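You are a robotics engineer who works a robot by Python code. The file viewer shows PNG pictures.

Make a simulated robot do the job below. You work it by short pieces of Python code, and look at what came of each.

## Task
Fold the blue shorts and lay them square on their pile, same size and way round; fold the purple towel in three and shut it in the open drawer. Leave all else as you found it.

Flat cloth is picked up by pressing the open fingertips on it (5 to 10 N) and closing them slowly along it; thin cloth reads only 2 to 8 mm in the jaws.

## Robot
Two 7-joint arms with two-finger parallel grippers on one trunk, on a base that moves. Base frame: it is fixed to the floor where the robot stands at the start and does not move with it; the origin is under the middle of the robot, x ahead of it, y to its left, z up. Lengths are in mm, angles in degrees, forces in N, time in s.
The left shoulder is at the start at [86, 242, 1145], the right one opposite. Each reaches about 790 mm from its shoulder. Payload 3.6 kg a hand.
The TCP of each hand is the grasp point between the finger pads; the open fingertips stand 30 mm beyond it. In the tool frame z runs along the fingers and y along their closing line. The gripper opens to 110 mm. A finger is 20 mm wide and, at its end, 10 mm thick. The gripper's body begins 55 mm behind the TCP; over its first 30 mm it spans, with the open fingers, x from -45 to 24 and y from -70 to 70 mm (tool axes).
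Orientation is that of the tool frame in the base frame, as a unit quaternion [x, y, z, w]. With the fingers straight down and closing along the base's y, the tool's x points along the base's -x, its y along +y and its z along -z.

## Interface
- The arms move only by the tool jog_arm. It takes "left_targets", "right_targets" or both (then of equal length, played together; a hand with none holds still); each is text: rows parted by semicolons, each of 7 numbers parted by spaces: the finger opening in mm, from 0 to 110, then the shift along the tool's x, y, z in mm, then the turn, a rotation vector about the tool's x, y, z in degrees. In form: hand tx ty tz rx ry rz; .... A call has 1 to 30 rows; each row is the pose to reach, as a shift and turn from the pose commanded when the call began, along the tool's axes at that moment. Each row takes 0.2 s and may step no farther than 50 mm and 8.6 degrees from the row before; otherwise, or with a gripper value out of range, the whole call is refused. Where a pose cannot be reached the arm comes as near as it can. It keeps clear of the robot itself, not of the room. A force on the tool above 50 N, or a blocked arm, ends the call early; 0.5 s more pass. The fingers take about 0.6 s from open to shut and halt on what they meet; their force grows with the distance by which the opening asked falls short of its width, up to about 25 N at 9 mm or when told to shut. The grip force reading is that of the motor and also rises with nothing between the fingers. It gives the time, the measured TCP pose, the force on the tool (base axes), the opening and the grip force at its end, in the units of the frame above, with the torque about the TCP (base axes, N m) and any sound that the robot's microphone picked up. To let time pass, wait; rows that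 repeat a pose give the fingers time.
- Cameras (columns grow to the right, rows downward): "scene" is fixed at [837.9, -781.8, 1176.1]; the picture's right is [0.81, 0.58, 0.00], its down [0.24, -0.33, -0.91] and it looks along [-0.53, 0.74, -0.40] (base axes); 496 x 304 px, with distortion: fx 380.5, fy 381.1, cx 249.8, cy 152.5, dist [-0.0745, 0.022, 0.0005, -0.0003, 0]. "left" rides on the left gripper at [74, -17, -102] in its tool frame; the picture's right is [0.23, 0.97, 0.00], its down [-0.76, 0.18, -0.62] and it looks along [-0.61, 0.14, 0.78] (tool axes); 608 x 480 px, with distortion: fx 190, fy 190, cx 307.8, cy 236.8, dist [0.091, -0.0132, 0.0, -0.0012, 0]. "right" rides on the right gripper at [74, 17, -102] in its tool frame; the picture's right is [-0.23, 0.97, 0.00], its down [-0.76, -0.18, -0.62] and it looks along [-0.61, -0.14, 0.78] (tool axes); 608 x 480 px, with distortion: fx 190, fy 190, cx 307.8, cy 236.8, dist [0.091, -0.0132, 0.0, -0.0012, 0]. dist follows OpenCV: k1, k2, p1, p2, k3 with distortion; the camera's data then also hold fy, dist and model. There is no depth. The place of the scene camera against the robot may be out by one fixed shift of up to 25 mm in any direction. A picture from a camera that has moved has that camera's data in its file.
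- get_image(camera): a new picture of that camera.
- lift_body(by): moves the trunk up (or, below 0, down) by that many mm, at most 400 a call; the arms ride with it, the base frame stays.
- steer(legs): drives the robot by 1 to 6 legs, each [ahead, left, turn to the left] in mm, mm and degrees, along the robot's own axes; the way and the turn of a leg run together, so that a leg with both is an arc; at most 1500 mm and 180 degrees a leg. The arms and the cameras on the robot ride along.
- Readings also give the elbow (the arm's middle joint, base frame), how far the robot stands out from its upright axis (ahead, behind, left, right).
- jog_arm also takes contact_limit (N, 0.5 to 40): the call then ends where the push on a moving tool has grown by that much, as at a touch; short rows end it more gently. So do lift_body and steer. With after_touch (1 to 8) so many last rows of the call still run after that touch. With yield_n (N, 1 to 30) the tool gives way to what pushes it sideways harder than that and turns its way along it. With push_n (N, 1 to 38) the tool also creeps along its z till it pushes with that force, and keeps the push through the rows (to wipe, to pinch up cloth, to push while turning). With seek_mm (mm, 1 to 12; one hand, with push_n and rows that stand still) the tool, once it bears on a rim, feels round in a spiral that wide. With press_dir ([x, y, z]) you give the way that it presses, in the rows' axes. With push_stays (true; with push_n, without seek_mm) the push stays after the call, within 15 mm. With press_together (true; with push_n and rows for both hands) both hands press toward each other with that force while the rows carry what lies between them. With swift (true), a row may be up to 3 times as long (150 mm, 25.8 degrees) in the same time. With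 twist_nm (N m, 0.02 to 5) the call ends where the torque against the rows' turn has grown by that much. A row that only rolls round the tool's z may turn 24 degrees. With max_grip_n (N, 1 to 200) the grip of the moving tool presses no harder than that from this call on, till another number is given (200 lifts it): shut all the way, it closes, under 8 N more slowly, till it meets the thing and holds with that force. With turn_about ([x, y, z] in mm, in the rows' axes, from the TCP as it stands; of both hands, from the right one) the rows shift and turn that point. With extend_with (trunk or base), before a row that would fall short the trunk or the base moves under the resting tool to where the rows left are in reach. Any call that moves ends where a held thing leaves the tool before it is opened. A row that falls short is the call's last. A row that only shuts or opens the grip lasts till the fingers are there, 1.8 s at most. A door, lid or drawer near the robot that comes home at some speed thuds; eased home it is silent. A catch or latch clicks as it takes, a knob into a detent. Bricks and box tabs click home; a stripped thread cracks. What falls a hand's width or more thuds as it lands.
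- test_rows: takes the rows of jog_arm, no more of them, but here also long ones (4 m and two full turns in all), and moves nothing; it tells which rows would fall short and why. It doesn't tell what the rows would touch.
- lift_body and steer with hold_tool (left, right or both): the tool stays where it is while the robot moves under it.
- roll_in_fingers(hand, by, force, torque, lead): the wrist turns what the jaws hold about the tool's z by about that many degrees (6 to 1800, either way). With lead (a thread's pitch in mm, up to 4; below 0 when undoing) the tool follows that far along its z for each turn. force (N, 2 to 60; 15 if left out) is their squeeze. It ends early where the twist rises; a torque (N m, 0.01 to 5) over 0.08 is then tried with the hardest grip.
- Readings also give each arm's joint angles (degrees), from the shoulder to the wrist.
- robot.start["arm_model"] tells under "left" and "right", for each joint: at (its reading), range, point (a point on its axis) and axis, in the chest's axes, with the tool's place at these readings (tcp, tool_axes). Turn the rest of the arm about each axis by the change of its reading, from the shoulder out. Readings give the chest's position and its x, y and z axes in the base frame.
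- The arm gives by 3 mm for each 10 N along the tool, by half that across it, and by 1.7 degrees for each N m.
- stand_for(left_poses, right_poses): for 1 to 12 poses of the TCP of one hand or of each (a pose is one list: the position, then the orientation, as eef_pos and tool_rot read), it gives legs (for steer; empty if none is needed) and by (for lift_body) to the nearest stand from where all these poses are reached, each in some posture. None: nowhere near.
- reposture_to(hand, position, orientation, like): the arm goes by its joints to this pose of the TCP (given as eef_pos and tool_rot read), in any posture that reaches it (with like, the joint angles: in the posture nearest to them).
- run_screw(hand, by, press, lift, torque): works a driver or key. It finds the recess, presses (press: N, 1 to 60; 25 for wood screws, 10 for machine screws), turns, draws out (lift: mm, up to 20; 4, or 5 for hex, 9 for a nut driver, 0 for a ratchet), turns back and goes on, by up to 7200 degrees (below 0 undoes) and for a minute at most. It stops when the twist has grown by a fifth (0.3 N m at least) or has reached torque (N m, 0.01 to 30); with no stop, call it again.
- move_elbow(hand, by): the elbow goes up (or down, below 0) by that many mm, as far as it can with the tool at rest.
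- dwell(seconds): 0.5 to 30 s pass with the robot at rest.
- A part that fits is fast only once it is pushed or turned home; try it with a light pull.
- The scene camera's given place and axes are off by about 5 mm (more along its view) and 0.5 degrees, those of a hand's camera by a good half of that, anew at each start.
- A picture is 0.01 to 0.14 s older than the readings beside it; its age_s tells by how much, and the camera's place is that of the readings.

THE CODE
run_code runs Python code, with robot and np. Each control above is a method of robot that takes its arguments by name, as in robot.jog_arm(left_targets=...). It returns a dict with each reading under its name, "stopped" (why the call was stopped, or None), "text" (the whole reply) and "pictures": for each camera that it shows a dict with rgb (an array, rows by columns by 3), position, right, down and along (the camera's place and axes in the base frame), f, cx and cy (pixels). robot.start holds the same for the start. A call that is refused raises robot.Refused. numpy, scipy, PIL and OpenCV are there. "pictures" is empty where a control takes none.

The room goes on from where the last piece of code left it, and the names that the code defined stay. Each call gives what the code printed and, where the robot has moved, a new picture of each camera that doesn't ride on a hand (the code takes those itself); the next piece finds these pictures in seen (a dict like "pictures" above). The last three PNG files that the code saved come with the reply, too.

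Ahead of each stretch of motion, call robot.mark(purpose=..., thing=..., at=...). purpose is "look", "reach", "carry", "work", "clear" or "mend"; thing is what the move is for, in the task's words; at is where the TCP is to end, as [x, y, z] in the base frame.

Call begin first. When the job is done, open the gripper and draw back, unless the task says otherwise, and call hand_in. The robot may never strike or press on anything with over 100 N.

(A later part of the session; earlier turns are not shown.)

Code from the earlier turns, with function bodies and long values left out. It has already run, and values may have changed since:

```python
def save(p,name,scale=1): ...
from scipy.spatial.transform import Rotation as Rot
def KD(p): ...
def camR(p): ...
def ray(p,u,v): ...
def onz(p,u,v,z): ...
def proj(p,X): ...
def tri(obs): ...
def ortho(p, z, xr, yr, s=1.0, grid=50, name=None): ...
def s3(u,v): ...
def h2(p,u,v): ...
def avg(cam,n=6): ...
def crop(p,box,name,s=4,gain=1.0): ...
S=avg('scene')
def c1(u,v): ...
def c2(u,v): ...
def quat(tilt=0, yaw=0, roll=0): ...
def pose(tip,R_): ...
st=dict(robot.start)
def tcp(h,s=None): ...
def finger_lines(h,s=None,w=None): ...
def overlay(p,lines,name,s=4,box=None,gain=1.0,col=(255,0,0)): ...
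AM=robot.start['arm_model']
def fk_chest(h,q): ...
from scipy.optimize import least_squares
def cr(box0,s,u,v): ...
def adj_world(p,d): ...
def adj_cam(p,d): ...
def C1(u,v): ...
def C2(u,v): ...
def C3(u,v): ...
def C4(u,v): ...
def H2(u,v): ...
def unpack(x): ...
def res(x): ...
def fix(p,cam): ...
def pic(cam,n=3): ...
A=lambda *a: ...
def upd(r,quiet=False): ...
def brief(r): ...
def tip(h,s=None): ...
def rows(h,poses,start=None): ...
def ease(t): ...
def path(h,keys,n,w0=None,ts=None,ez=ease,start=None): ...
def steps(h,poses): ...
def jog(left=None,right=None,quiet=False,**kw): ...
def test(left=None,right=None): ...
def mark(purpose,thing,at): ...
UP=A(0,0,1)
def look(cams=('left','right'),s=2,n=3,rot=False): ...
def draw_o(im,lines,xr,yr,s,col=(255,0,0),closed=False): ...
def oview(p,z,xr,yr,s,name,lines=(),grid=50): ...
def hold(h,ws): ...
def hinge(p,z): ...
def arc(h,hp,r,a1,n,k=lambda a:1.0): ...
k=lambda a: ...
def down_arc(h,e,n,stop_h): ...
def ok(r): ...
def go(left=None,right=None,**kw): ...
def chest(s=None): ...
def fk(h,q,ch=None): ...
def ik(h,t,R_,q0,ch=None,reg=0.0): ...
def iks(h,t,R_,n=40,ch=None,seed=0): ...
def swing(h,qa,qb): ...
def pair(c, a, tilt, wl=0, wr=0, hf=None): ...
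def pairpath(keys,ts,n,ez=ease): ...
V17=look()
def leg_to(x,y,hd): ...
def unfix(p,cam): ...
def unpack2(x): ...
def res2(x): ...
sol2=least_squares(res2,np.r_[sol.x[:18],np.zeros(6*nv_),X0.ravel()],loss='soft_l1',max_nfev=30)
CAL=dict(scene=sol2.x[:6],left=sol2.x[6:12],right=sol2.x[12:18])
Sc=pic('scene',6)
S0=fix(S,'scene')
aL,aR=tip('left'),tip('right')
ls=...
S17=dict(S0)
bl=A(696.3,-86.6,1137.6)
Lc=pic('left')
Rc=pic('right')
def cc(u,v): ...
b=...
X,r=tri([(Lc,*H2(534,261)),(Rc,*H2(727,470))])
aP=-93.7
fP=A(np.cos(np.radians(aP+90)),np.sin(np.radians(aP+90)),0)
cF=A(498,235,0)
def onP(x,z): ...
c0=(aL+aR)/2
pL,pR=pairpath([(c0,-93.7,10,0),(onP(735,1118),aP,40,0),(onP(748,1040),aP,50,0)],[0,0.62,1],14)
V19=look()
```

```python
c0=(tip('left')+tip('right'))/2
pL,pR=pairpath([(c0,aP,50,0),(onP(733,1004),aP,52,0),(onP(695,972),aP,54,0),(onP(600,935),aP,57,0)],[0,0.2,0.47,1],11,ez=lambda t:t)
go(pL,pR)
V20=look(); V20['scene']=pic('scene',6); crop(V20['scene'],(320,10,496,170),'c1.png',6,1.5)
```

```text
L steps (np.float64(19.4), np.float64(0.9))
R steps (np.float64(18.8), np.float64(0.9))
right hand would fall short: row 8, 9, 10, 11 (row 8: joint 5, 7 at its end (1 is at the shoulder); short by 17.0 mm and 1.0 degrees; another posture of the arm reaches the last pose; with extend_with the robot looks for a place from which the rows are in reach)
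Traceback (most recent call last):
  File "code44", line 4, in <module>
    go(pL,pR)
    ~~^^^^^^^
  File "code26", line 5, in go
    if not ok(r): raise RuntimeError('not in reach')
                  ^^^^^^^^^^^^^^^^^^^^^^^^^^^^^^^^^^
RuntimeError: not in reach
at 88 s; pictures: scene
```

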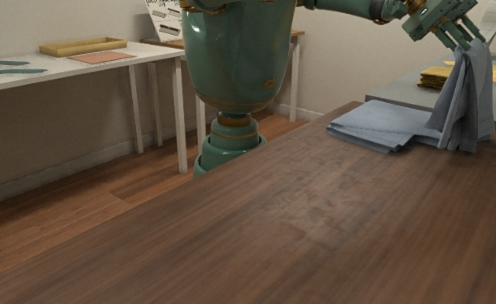

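```python
def best(h,t,R_,q0,ch=None):
    # best joint margin along the self-motion, same family
    rg=np.array(AM[h]['range']); p=np.asarray(t)-R_.apply([0,0,30]); mid=rg.mean(1); hw=(rg[:,1]-rg[:,0])/2
    def f(q):
        P,M,_=fk(h,q,ch); m=hw-np.abs(q-mid)
        return np.r_[P-p,200*Rot.from_matrix(M@R_.as_matrix().T).as_rotvec(),0.02*np.maximum(0,30-m)]
    s=least_squares(f,np.clip(q0,rg[:,0]+1,rg[:,1]-1),bounds=(rg[:,0],rg[:,1]),max_nfev=100); return s.x,np.linalg.norm(s.fun[:6])
c,C=chest()
for back in (0,120,240):
    for tl in (35,45,55):
        l,r=pair(onP(498,852),aP,tl); ch=(c-back*fP,C)
        q,e=best('right',r[0],r[1],np.array(st['right_joint angles']),ch); ql,el=best('left',l[0],l[1],np.array(st['left_joint angles']),ch)
        print(back,tl,q.round(),round(e,1),fk('right',q,ch)[2][3].round(),'| L',ql.round(),round(el,1))
for tl in (30,38,45):
    pL,pR=pairpath([(c0,aP,50,0),(onP(733,1004),aP,50,0),(onP(695,972),aP,48,0),(onP(600,935),aP,(48+tl)/2,0),(onP(498,852),aP,tl,0)],[0,0.1,0.25,0.55,1],20,ez=lambda t:t)
    print(tl); test(pL,pR)
```

```text
0 35 [ 104.   27. -116.  125. -164.   92.  172.] 5.1 [ 369. -123. 1148.] | L [  62.   32.  -73.  126.   67. -122.   31.] 0.0
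0 45 [ 106.   25. -118.  125. -164.   93.  172.] 37.8 [ 373. -113. 1161.] | L [  56.   32.  -74.  129.   50. -121.   29.] 0.0
0 55 [ 109.   22. -120.  124. -164.   94.  172.] 70.4 [ 378.  -98. 1174.] | L [  55.   34.  -82.  130.   33. -117.   32.] 0.0
120 35 [  99.   26. -109.  100. -154.   78.  157.] 0.0 [ 253. -105. 1128.] | L [  71.   27.  -73.  100.   63. -100.    8.] 0.0
120 45 [ 104.   23. -119.  104. -164.   76.  172.] 6.6 [ 258.  -96. 1148.] | L [ 67.  29. -75. 105.  48. -97.  12.] 0.0
120 55 [ 106.   22. -121.  103. -164.   76.  172.] 40.1 [ 261.  -87. 1156.] | L [ 63.  30. -77. 108.  32. -94.  15.] 0.0
240 35 [  97.   13. -108.   63. -134.   61.  139.] 0.0 [ 154.  -34. 1119.] | L [ 78.  14. -70.  64.  61. -81. -17.] 0.0
240 45 [  97.   16. -111.   72. -152.   59.  157.] 0.0 [ 150.  -49. 1114.] | L [ 75.  18. -73.  72.  47. -75.  -9.] 0.0
240 55 [  98.   15. -118.   76. -164.   59.  172.] 8.0 [ 151.  -47. 1119.] | L [ 72.  20. -77.  77.  32. -70.   0.] 0.0
30
L steps (np.float64(21.1), np.float64(1.7))
R steps (np.float64(20.4), np.float64(1.7))
every row is in reach
38
L steps (np.float64(21.1), np.float64(0.9))
R steps (np.float64(20.4), np.float64(0.9))
right hand would fall short: row 18, 19, 20 (row 18: joint 5, 7 at its end (1 is at the shoulder); short by 16.0 mm and 0.0 degrees; another posture of the arm reaches the last pose; with extend_with the robot looks for a place from which the rows are in reach)
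45
L steps (np.float64(21.1), np.float64(0.9))
R steps (np.float64(20.4), np.float64(0.9))
right hand would fall short: row 14, 15, 16, 17, 18, 19, 20 (row 14: joint 5, 7 at its end (1 is at the shoulder); short by 17.0 mm and 0.0 degrees; another posture of the arm reaches the last pose; with extend_with the robot looks for a place from which the rows are in reach)
at 88 s; pictures: scene
```

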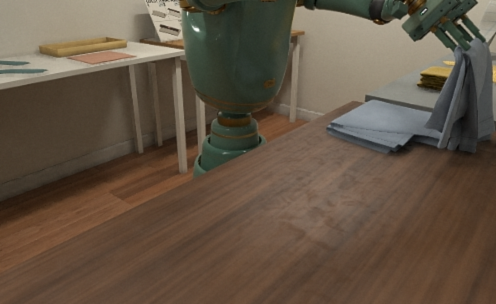

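```python
pL,pR=pairpath([(c0,aP,50,0),(onP(733,1004),aP,50,0),(onP(695,972),aP,48,0),(onP(600,935),aP,39,0)],[0,0.2,0.47,1],11,ez=lambda t:t)
go(pL,pR)
V20=look(); V20['scene']=pic('scene',6); crop(V20['scene'],(320,10,496,170),'c1.png',6,1.5)
```

```text
L steps (np.float64(18.9), np.float64(2.0))
R steps (np.float64(18.2), np.float64(2.0))
every row is in reach
t 90.4 stopped: None
  left [587.2, 330.7, 958.9] tip [606.1 329.5 935.6] F [0.8, 0.5, -0.4] w 7.7 g 14.3 q [75, 28, -66, 112, 73, -116, 17]
  right [574.1, 128.6, 959.0] tip [592.9 127.5 935.6] F [-2.3, 1.1, 2.3] w 6.7 g 15.0 q [102, 30, -98, 111, -159, 94, 149]
  | left joints allow a turn about the tool's z of: [190.0, -200.0] | right joints allow a turn about the tool's z of: [30.0, -360.0] | robot x, y, heading: [17.3, 260.8, -3.6] | chest position: [83.8, 257.1, 1147.8]
at 91 s; pictures: scene, left.png, right.png, c1.png
```

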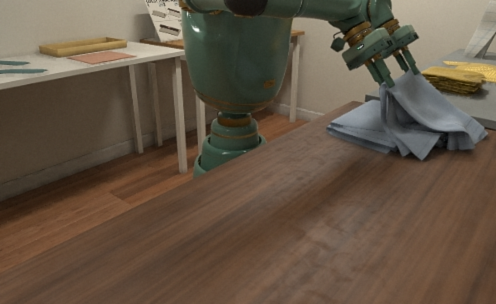

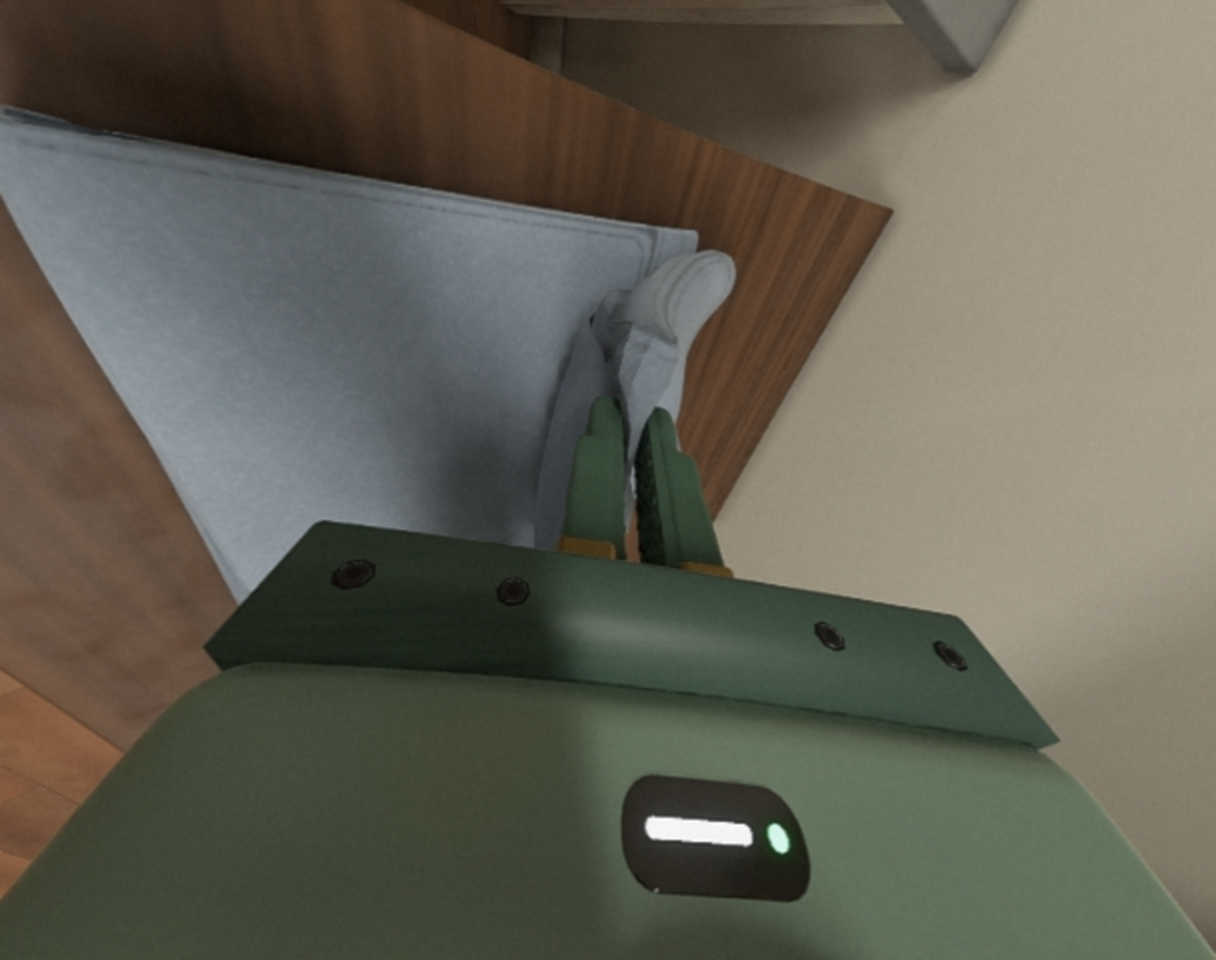

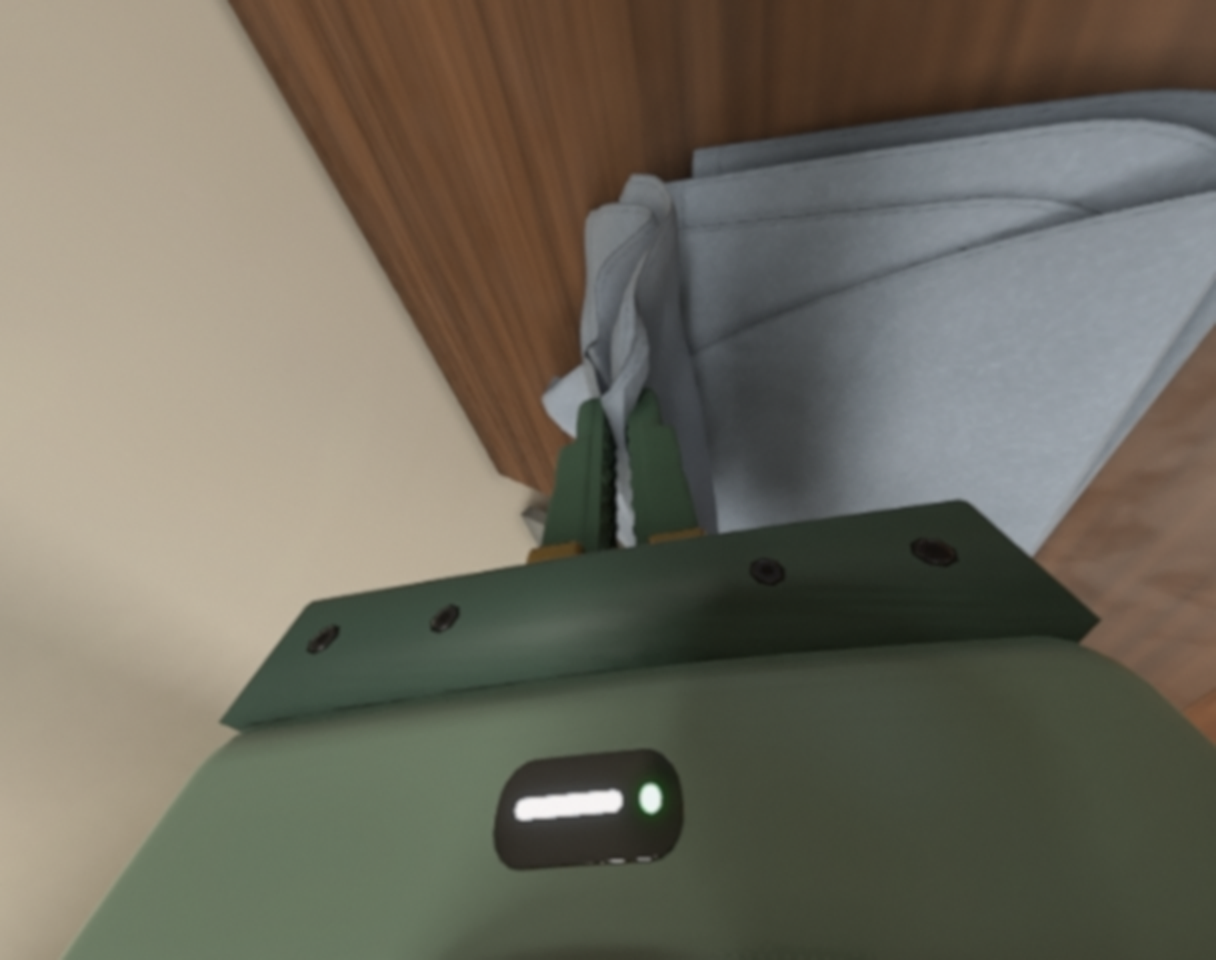

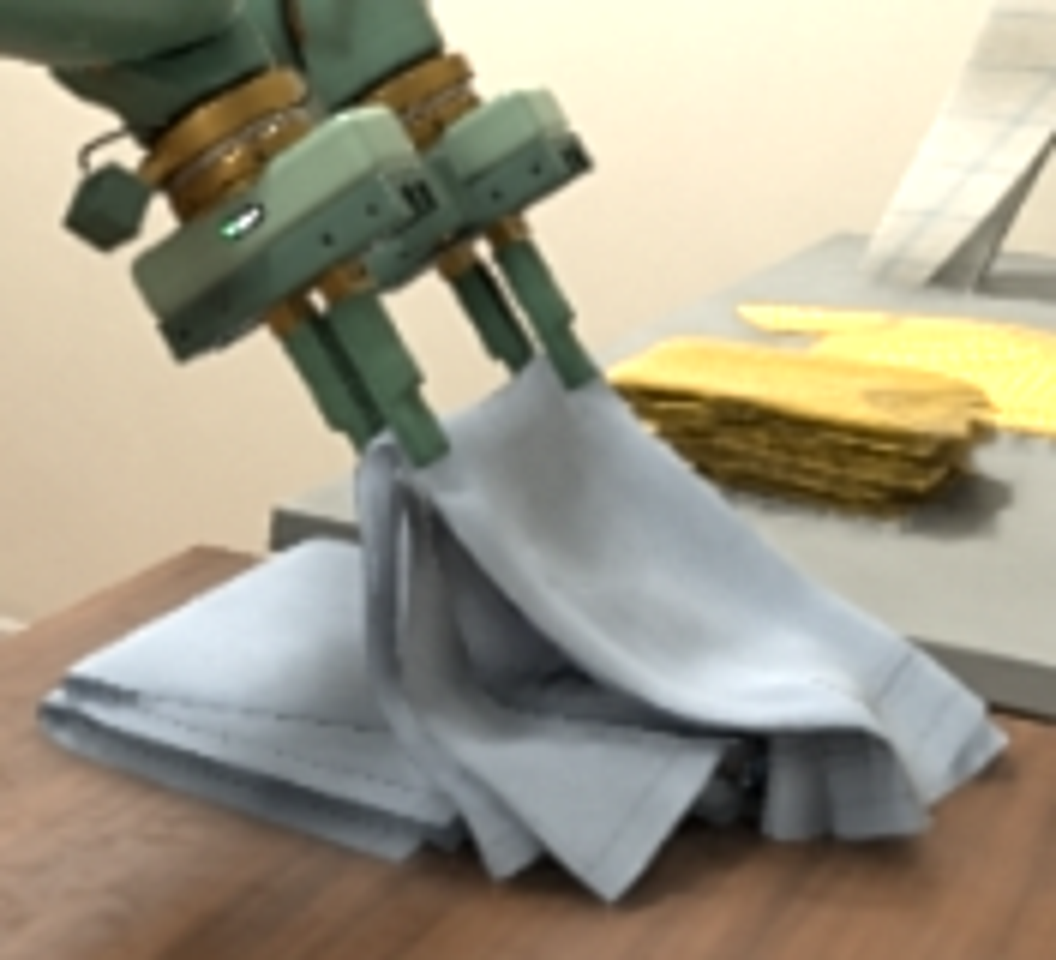

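```python
c0=(tip('left')+tip('right'))/2
pL,pR=pairpath([(c0,aP,39,0),(onP(540,893)+A(0,2,0),aP,34,0),(onP(495,852)+A(0,3,0),aP,30,0)],[0,0.55,1],9)
go(pL,pR)
V21=look(); V21['scene']=pic('scene',6); crop(V21['scene'],(300,30,480,170),'c1.png',6,1.5)
```

```text
L steps (np.float64(17.9), np.float64(1.2))
R steps (np.float64(17.9), np.float64(1.2))
every row is in reach
t 93.0 stopped: None
  left [486.6, 339.7, 878.2] tip [501.4 338.6 852.1] F [1.8, 0.3, 0.4] w 7.7 g 14.7 q [66, 33, -74, 125, 76, -122, 30]
  right [474.3, 141.1, 878.1] tip [489.4 140.  852.2] F [-2.3, 0.8, 3.2] w 6.6 g 13.8 q [96, 30, -106, 124, -164, 99, 162]
  | left joints allow a turn about the tool's z of: [210.0, -190.0] | right joints allow a turn about the tool's z of: [10.0, -360.0] | robot x, y, heading: [17.3, 260.8, -3.6] | chest position: [83.1, 257.1, 1148.7]
at 93 s; pictures: scene, left.png, right.png, c1.png
```

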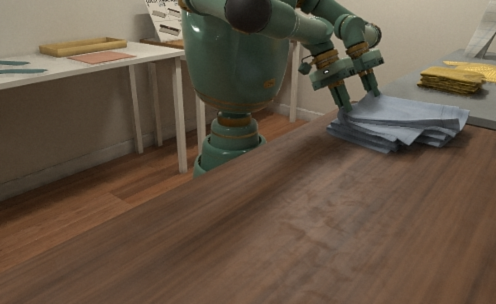

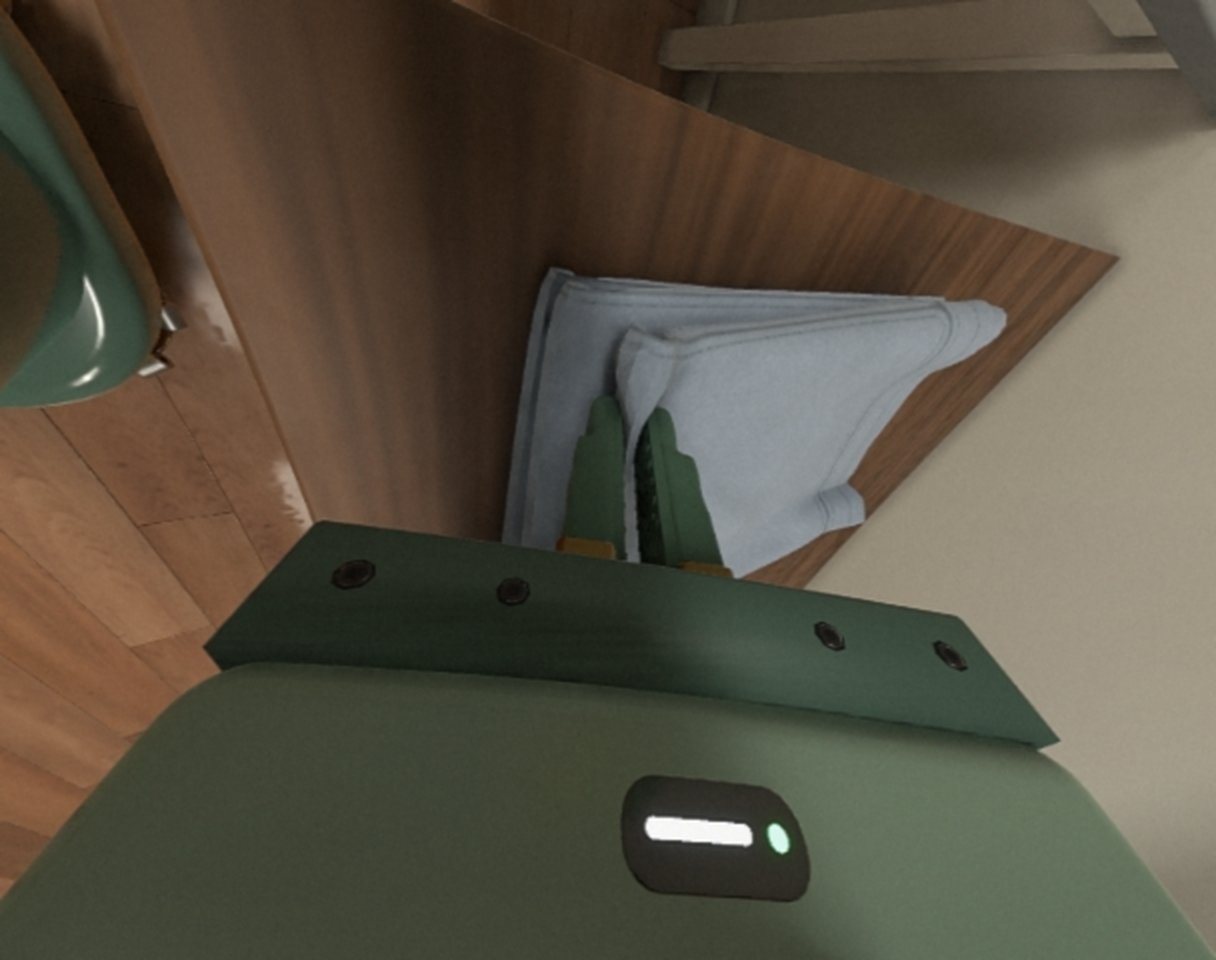

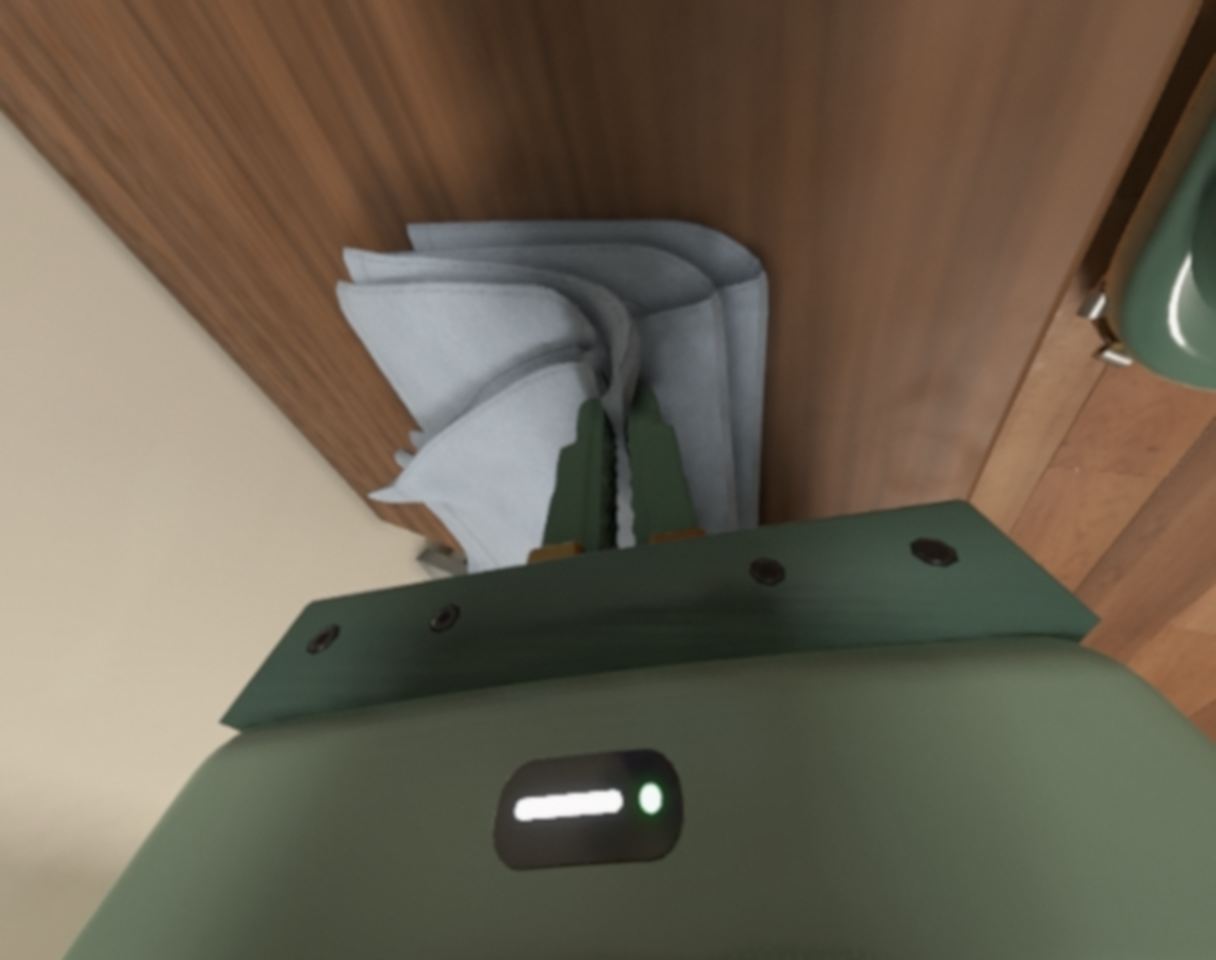

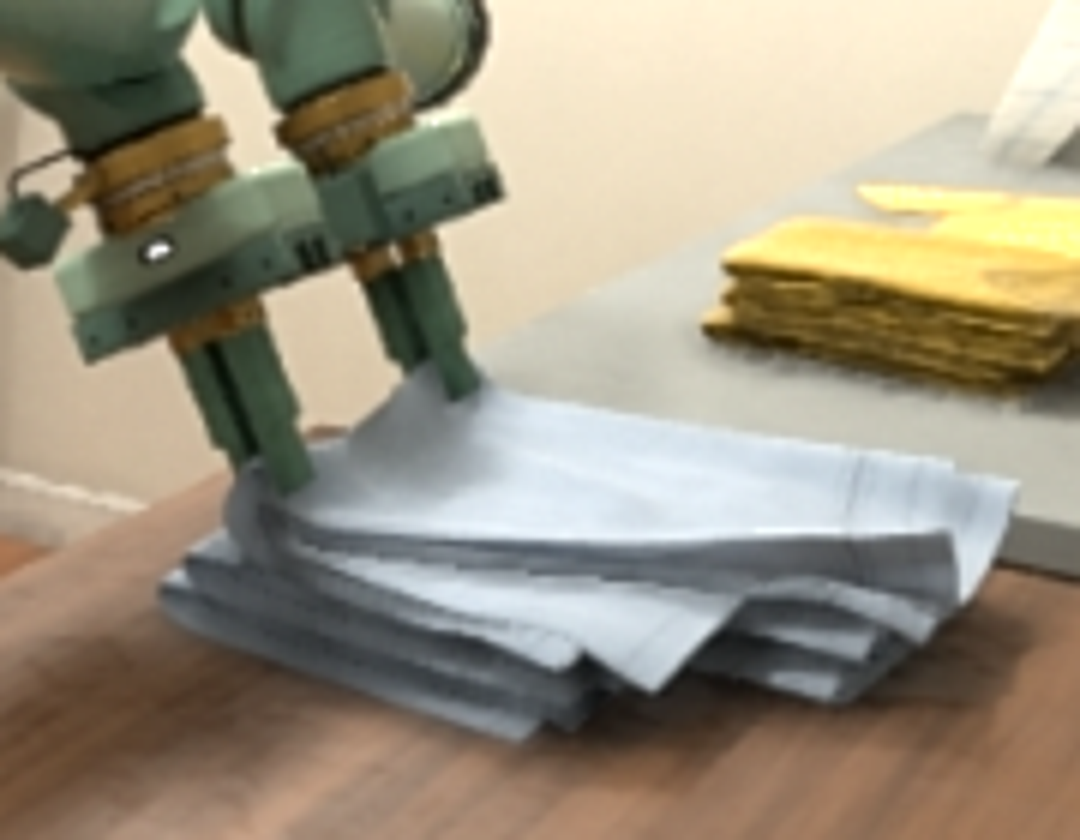

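```python
pile=[A(482,378,831),A(746,369,826),A(735,178,823),A(659,165,820),A(659,84,820),A(646,66,818),A(500,85,820),A(461,108,829),A(482,378,831)]
oview(V21['left'],840,(400,850),(50,450),2.2,'o_l.png',[pile])
oview(V21['right'],835,(400,850),(0,400),2.2,'o_r.png',[pile])
def cc(u,v): return cr((300,30),6,u,v)
Sc=V21['scene']
print('waist L in',tri([(Sc,*cc(1018,482)),(V21['left'],*H2(1003,312))]))
print('waist L out',tri([(Sc,*cc(953,462)),(V21['left'],*H2(975,300))]))
print('waist R top',tri([(Sc,*cc(950,533)),(V21['right'],*H2(370,497))]))
print('hem inner',tri([(Sc,*cc(655,692)),(V21['right'],*H2(338,284))]))
print('hem outer',tri([(Sc,*cc(565,668)),(V21['right'],*H2(345,248))]))
print('hem3',tri([(Sc,*cc(520,740)),(V21['right'],*H2(408,225))]))
```

```text
waist L in (array([759.64727607, 370.8357735 , 853.10894411]), [1.7, 1.7])
waist L out (array([728.45036081, 378.03509159, 851.46772064]), [5.5, 5.5])
waist R top (array([750.86183851, 214.82750919, 870.24649994]), [0.3, 0.3])
hem inner (array([674.53519922,  75.61564439, 827.30657108]), [0.5, 0.5])
hem outer (array([641.21569369,  63.79649966, 831.44227702]), [2.2, 2.2])
hem3 (array([629.62923742,  61.80743567, 799.31590067]), [1.3, 1.3])
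at 93 s; pictures: o_l.png, o_r.png
```

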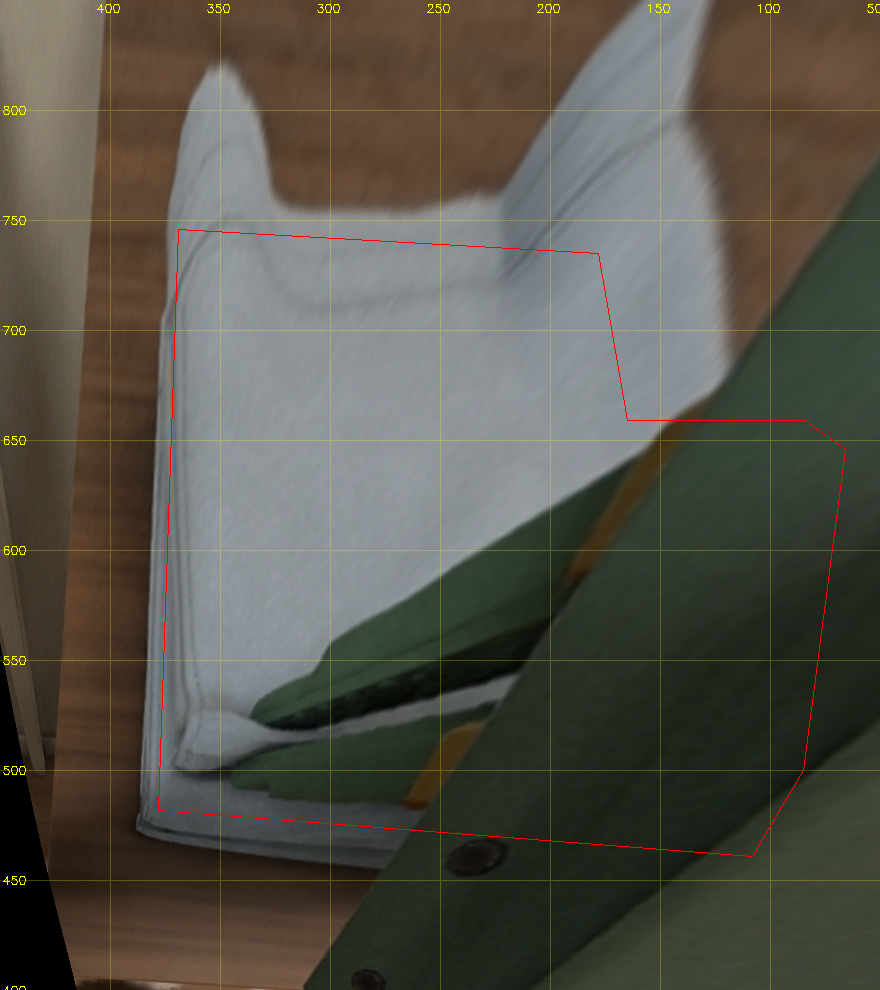

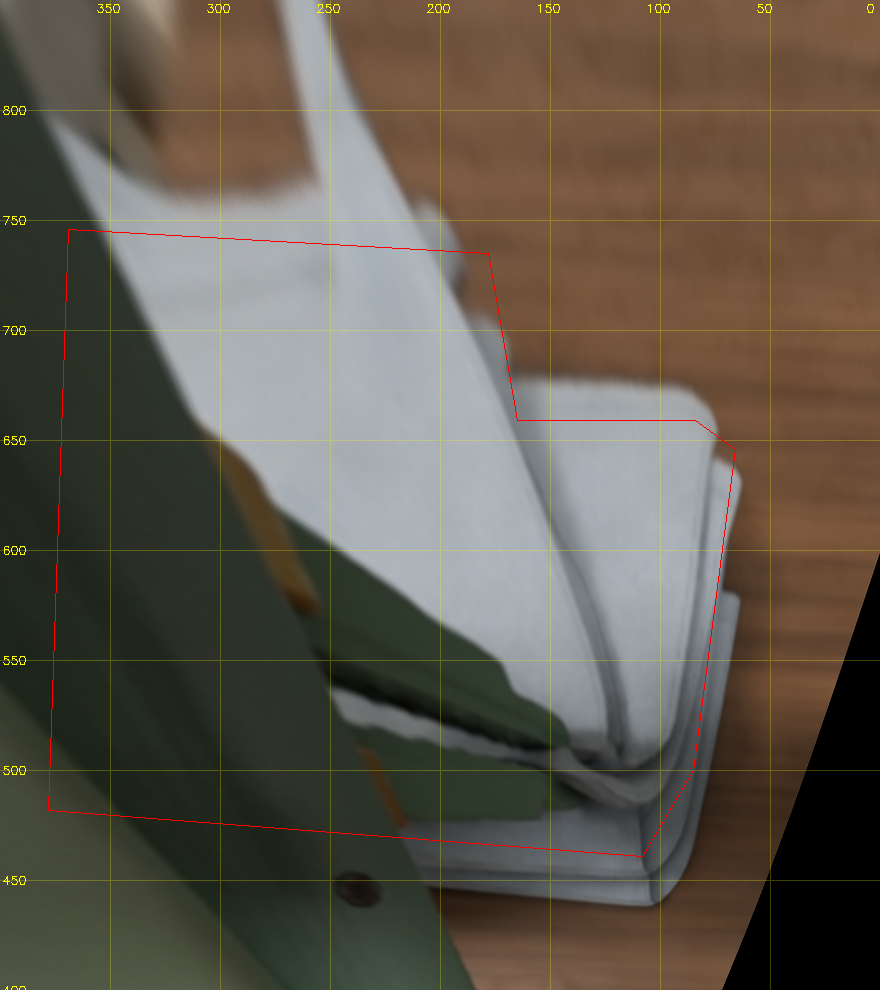

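```python
c0=(tip('left')+tip('right'))/2
c1_=c0-15*fP+A(0,2,-4)
pL,pR=pairpath([(c0,aP,30,0),(c1_,aP,28,0)],[0,1],3)
go(pL,pR)
c2_=c1_-25*fP+45*UP
mark('clear','blue shorts',c2_+A(0,-100,130))
pL,pR=pairpath([(c1_,aP,28,0),(c1_-4*fP+3*UP,aP,28,26),(c2_,aP,22,40),(c1_+60*fP+150*UP,aP,8,50)],[0,0.25,0.55,1],12,ez=lambda t:t)
go(pL,pR)
V22=look(); V22['scene']=pic('scene',6); crop(V22['scene'],(300,30,480,170),'c1.png',6,1.5)
```

```text
L steps (np.float64(6.0), np.float64(0.8))
R steps (np.float64(6.0), np.float64(0.8))
every row is in reach
t 94.0 stopped: None
  left [472.9, 342.2, 875.4] tip [487.1 341.3 849. ] F [2.1, 0.2, 0.8] w 7.7 g 14.4 q [65, 34, -74, 127, 78, -124, 34]
  right [459.5, 142.5, 875.5] tip [473.5 141.6 849. ] F [-1.5, 1.0, 3.4] w 6.6 g 14.3 q [96, 30, -106, 125, -163, 100, 162]
  | left joints allow a turn about the tool's z of: [210.0, -190.0] | right joints allow a turn about the tool's z of: [10.0, -360.0] | robot x, y, heading: [17.3, 260.8, -3.6] | chest position: [83.0, 257.0, 1148.7]
L steps (np.float64(36.8), np.float64(3.1))
R steps (np.float64(36.8), np.float64(3.1))
every row is in reach
t 97.7 stopped: None
  left [541.6, 338.3, 1027.2] tip [545.7 338.2 997.5] F [0.5, 0.4, -0.1] w 49.8 g 0.0 q [94, 26, -69, 99, 130, -136, 29]
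  right [530.5, 139.7, 1025.9] tip [534.5 139.4 996.2] F [-2.5, 1.7, 3.6] w 50.1 g 0.0 q [111, 26, -91, 97, -123, 109, 126]
  | left joints allow a turn about the tool's z of: [220.0, -200.0] | right joints allow a turn about the tool's z of: [70.0, -300.0] | robot x, y, heading: [17.3, 260.8, -3.6] | chest position: [82.8, 257.1, 1149.1]
at 98 s; pictures: scene, left.png, right.png, c1.png
```

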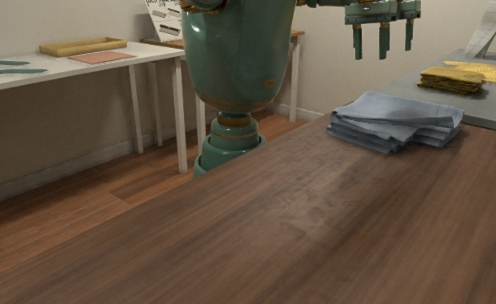

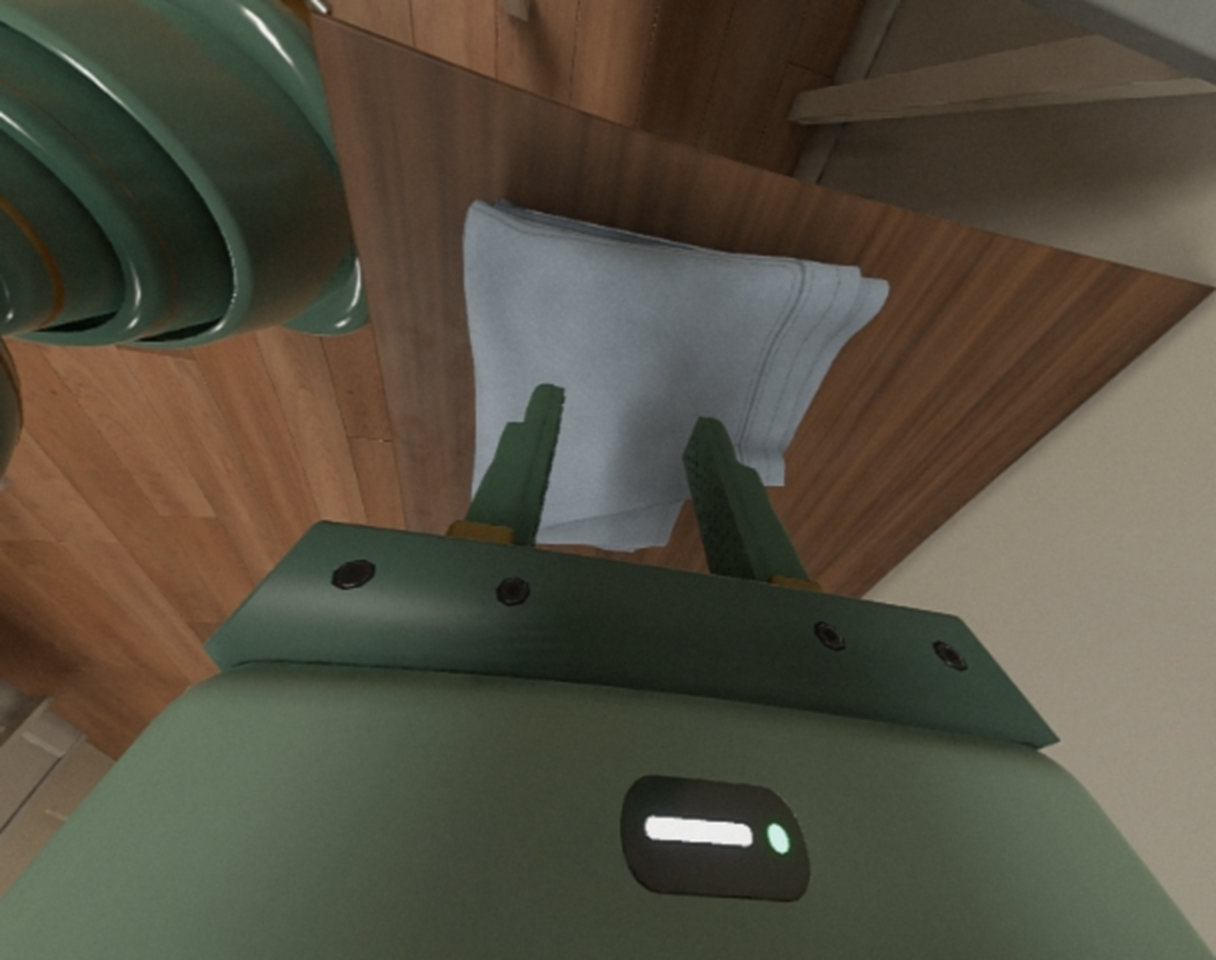

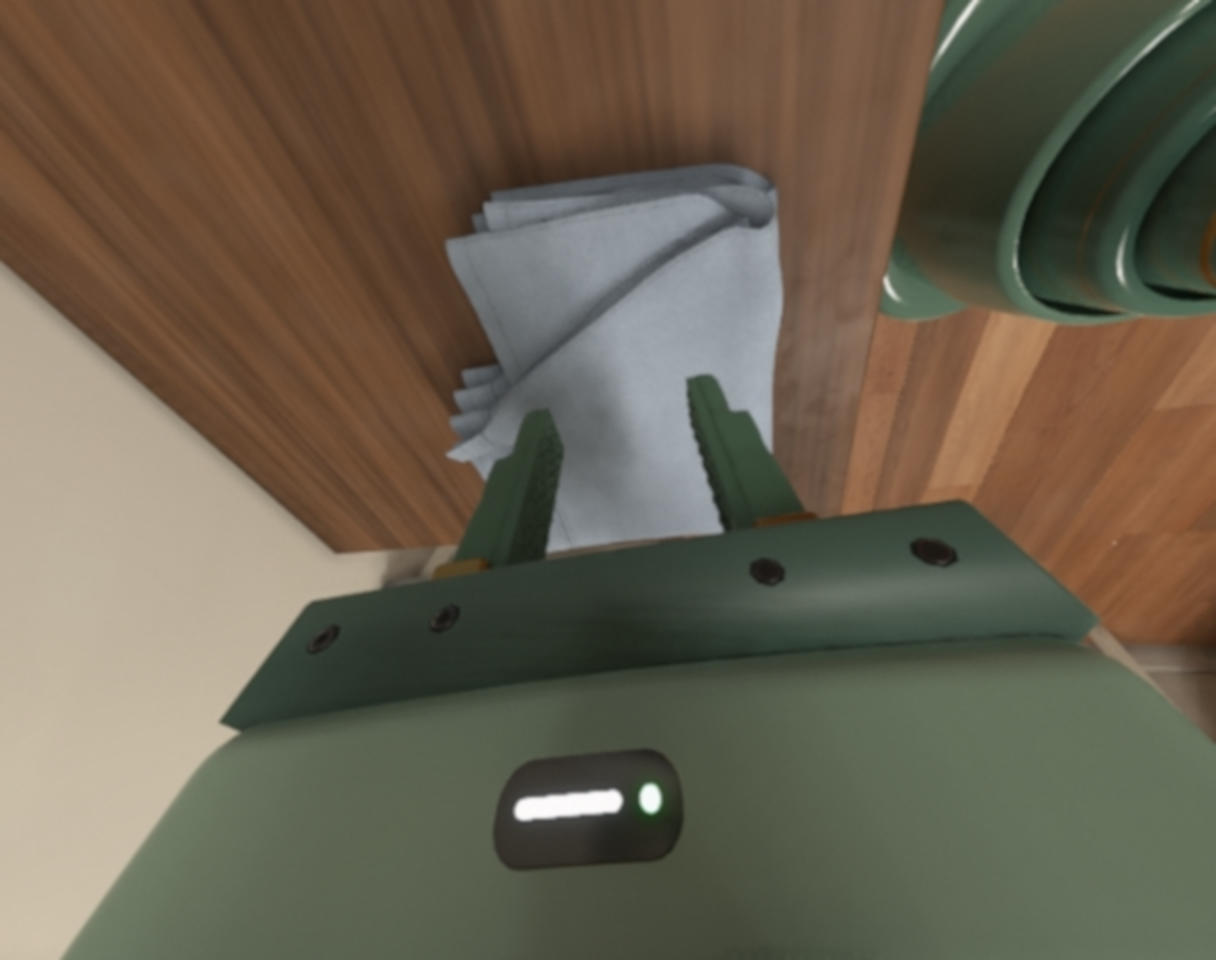

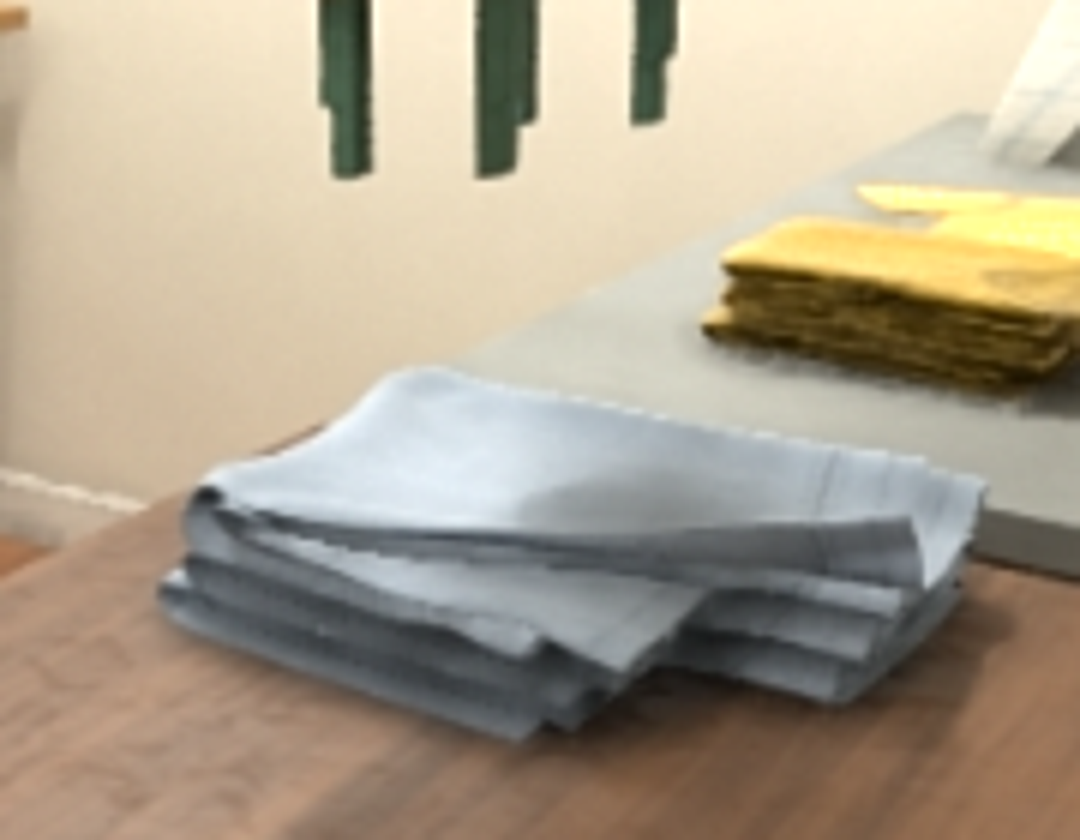

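```python
Sc=V22['scene']
for n,o in dict(waistLin=[(Sc,*cc(985,478)),(V22['left'],*H2(888,285))],waistLout=[(Sc,*cc(925,460)),(V22['left'],*H2(858,267))],
 waistRtop=[(Sc,*cc(910,518)),(V22['left'],*H2(783,486)),(V22['right'],*H2(447,456))],waistRin=[(Sc,*cc(897,612)),(V22['right'],*H2(451,418))],
 hemin=[(Sc,*cc(622,672)),(V22['right'],*H2(447,241)),(V22['left'],*H2(665,545))],hemout=[(Sc,*cc(520,655)),(V22['right'],*H2(483,204))],
 foldL=[(Sc,*cc(415,368)),(V22['left'],*H2(472,205))],foldR=[(Sc,*cc(203,485)),(V22['right'],*H2(762,226))],
 pileW=[(Sc,*cc(870,660)),(V22['right'],*H2(454,393))]).items():
    X,r=tri(o); print(n,X.round(),r)
oview(V22['left'],850,(400,850),(0,450),2.0,'o_l.png',[pile])
oview(V22['right'],842,(400,850),(0,450),2.0,'o_r.png',[pile]);
```

```text
waistLin [746. 374. 853.] [0.0, 0.0]
waistLout [718. 382. 854.] [0.5, 0.5]
waistRtop [734. 212. 875.] [1.5, 2.5, 2.7]
waistRin [739. 198. 837.] [1.6, 1.6]
hemin [662.  76. 833.] [1.1, 2.5, 3.5]
hemout [624.  65. 834.] [0.2, 0.2]
foldL [471. 380. 856.] [4.3, 4.3]
foldR [464. 118. 858.] [0.6, 0.6]
pileW [734. 182. 820.] [1.7, 1.7]
at 98 s; pictures: o_l.png, o_r.png
```

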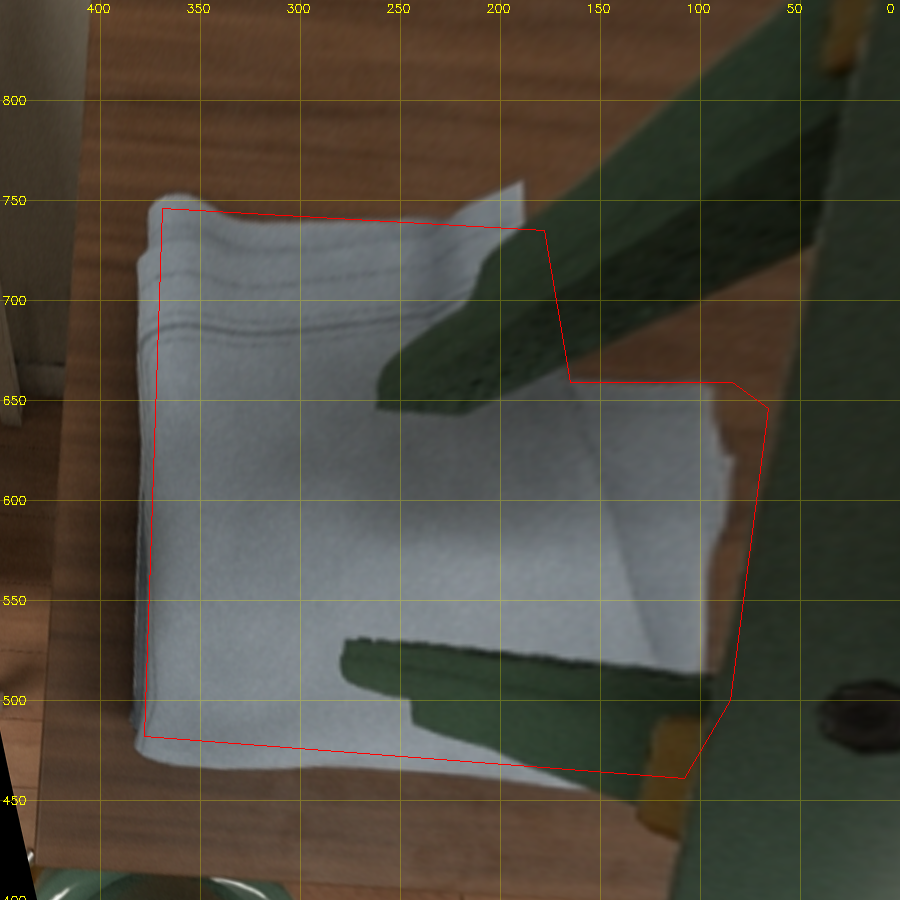

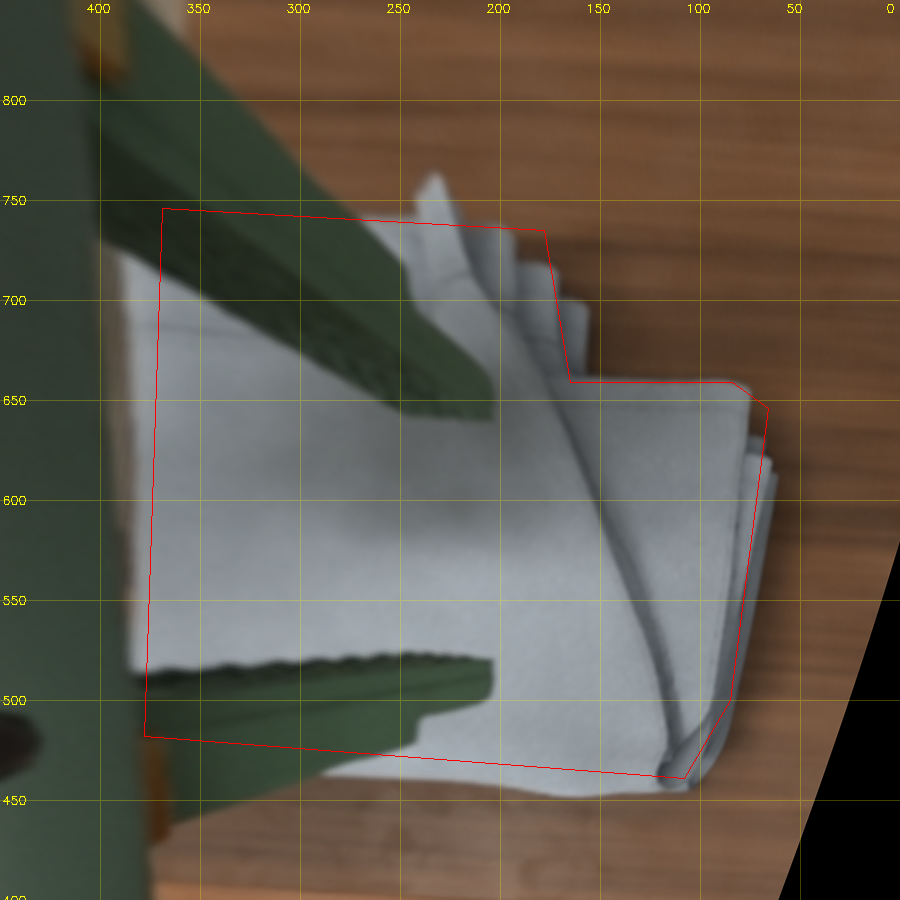

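```python
Rs=quat(28,aP+90,-90)
pL=path('left',[(A(700,290,905),Rs,0),(A(717,262,848),Rs,0)],10,ts=[0.7,1])
pR=path('right',[(A(520,0,1060),quat(5,aP+90,120),70)],10)
mark('work','blue shorts',A(700,190,870))
go(pL,pR)
pL=path('left',[(A(716,225,845),Rs,0),(A(714,188,841),Rs,0)],7,ez=lambda t:t)
go(pL)
V23=look(('left',)); V23['scene']=pic('scene',6); crop(V23['scene'],(300,30,480,170),'c1.png',6,1.5)
```

```text
L steps (np.float64(31.9), np.float64(3.6))
R steps (np.float64(19.1), np.float64(3.7))
every row is in reach
t 100.7 stopped: None
  left [703.9, 262.2, 874.9] tip [717.9 261.2 848.4] F [0.2, 1.0, 0.4] w 0.0 g 19.4 q [76, 3, -62, 56, 62, -91, -17]
  right [517.5, 0.3, 1090.4] tip [5.2030e+02 3.0000e-01 1.0605e+03] F [-3.4, 2.1, 4.2] w 75.5 g 0.0 q [124, 46, -97, 99, -114, 114, 76]
  | left joints allow a turn about the tool's z of: [160.0, -220.0] | right joints allow a turn about the tool's z of: [120.0, -250.0] | robot x, y, heading: [17.3, 260.8, -3.6] | chest position: [82.8, 257.0, 1148.8]
L steps (np.float64(10.6), np.float64(0.1))
every row is in reach
t 102.4 stopped: None
  left [699.1, 190.2, 870.8] tip [713.3 189.5 844.4] F [0.0, 5.3, 7.3] w 0.0 g 19.8 q [80, -12, -63, 37, 57, -84, -19]
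  right [516.9, -0.1, 1089.9] tip [ 5.197e+02 -1.000e-01  1.060e+03] F [-3.5, 2.3, 4.1] w 69.4 g 0.1 q [124, 46, -97, 99, -114, 114, 75]
  | left joints allow a turn about the tool's z of: [150.0, -200.0] | robot x, y, heading: [17.3, 260.8, -3.6] | chest position: [82.2, 257.3, 1148.9]
at 103 s; pictures: scene, left.png, c1.png
```

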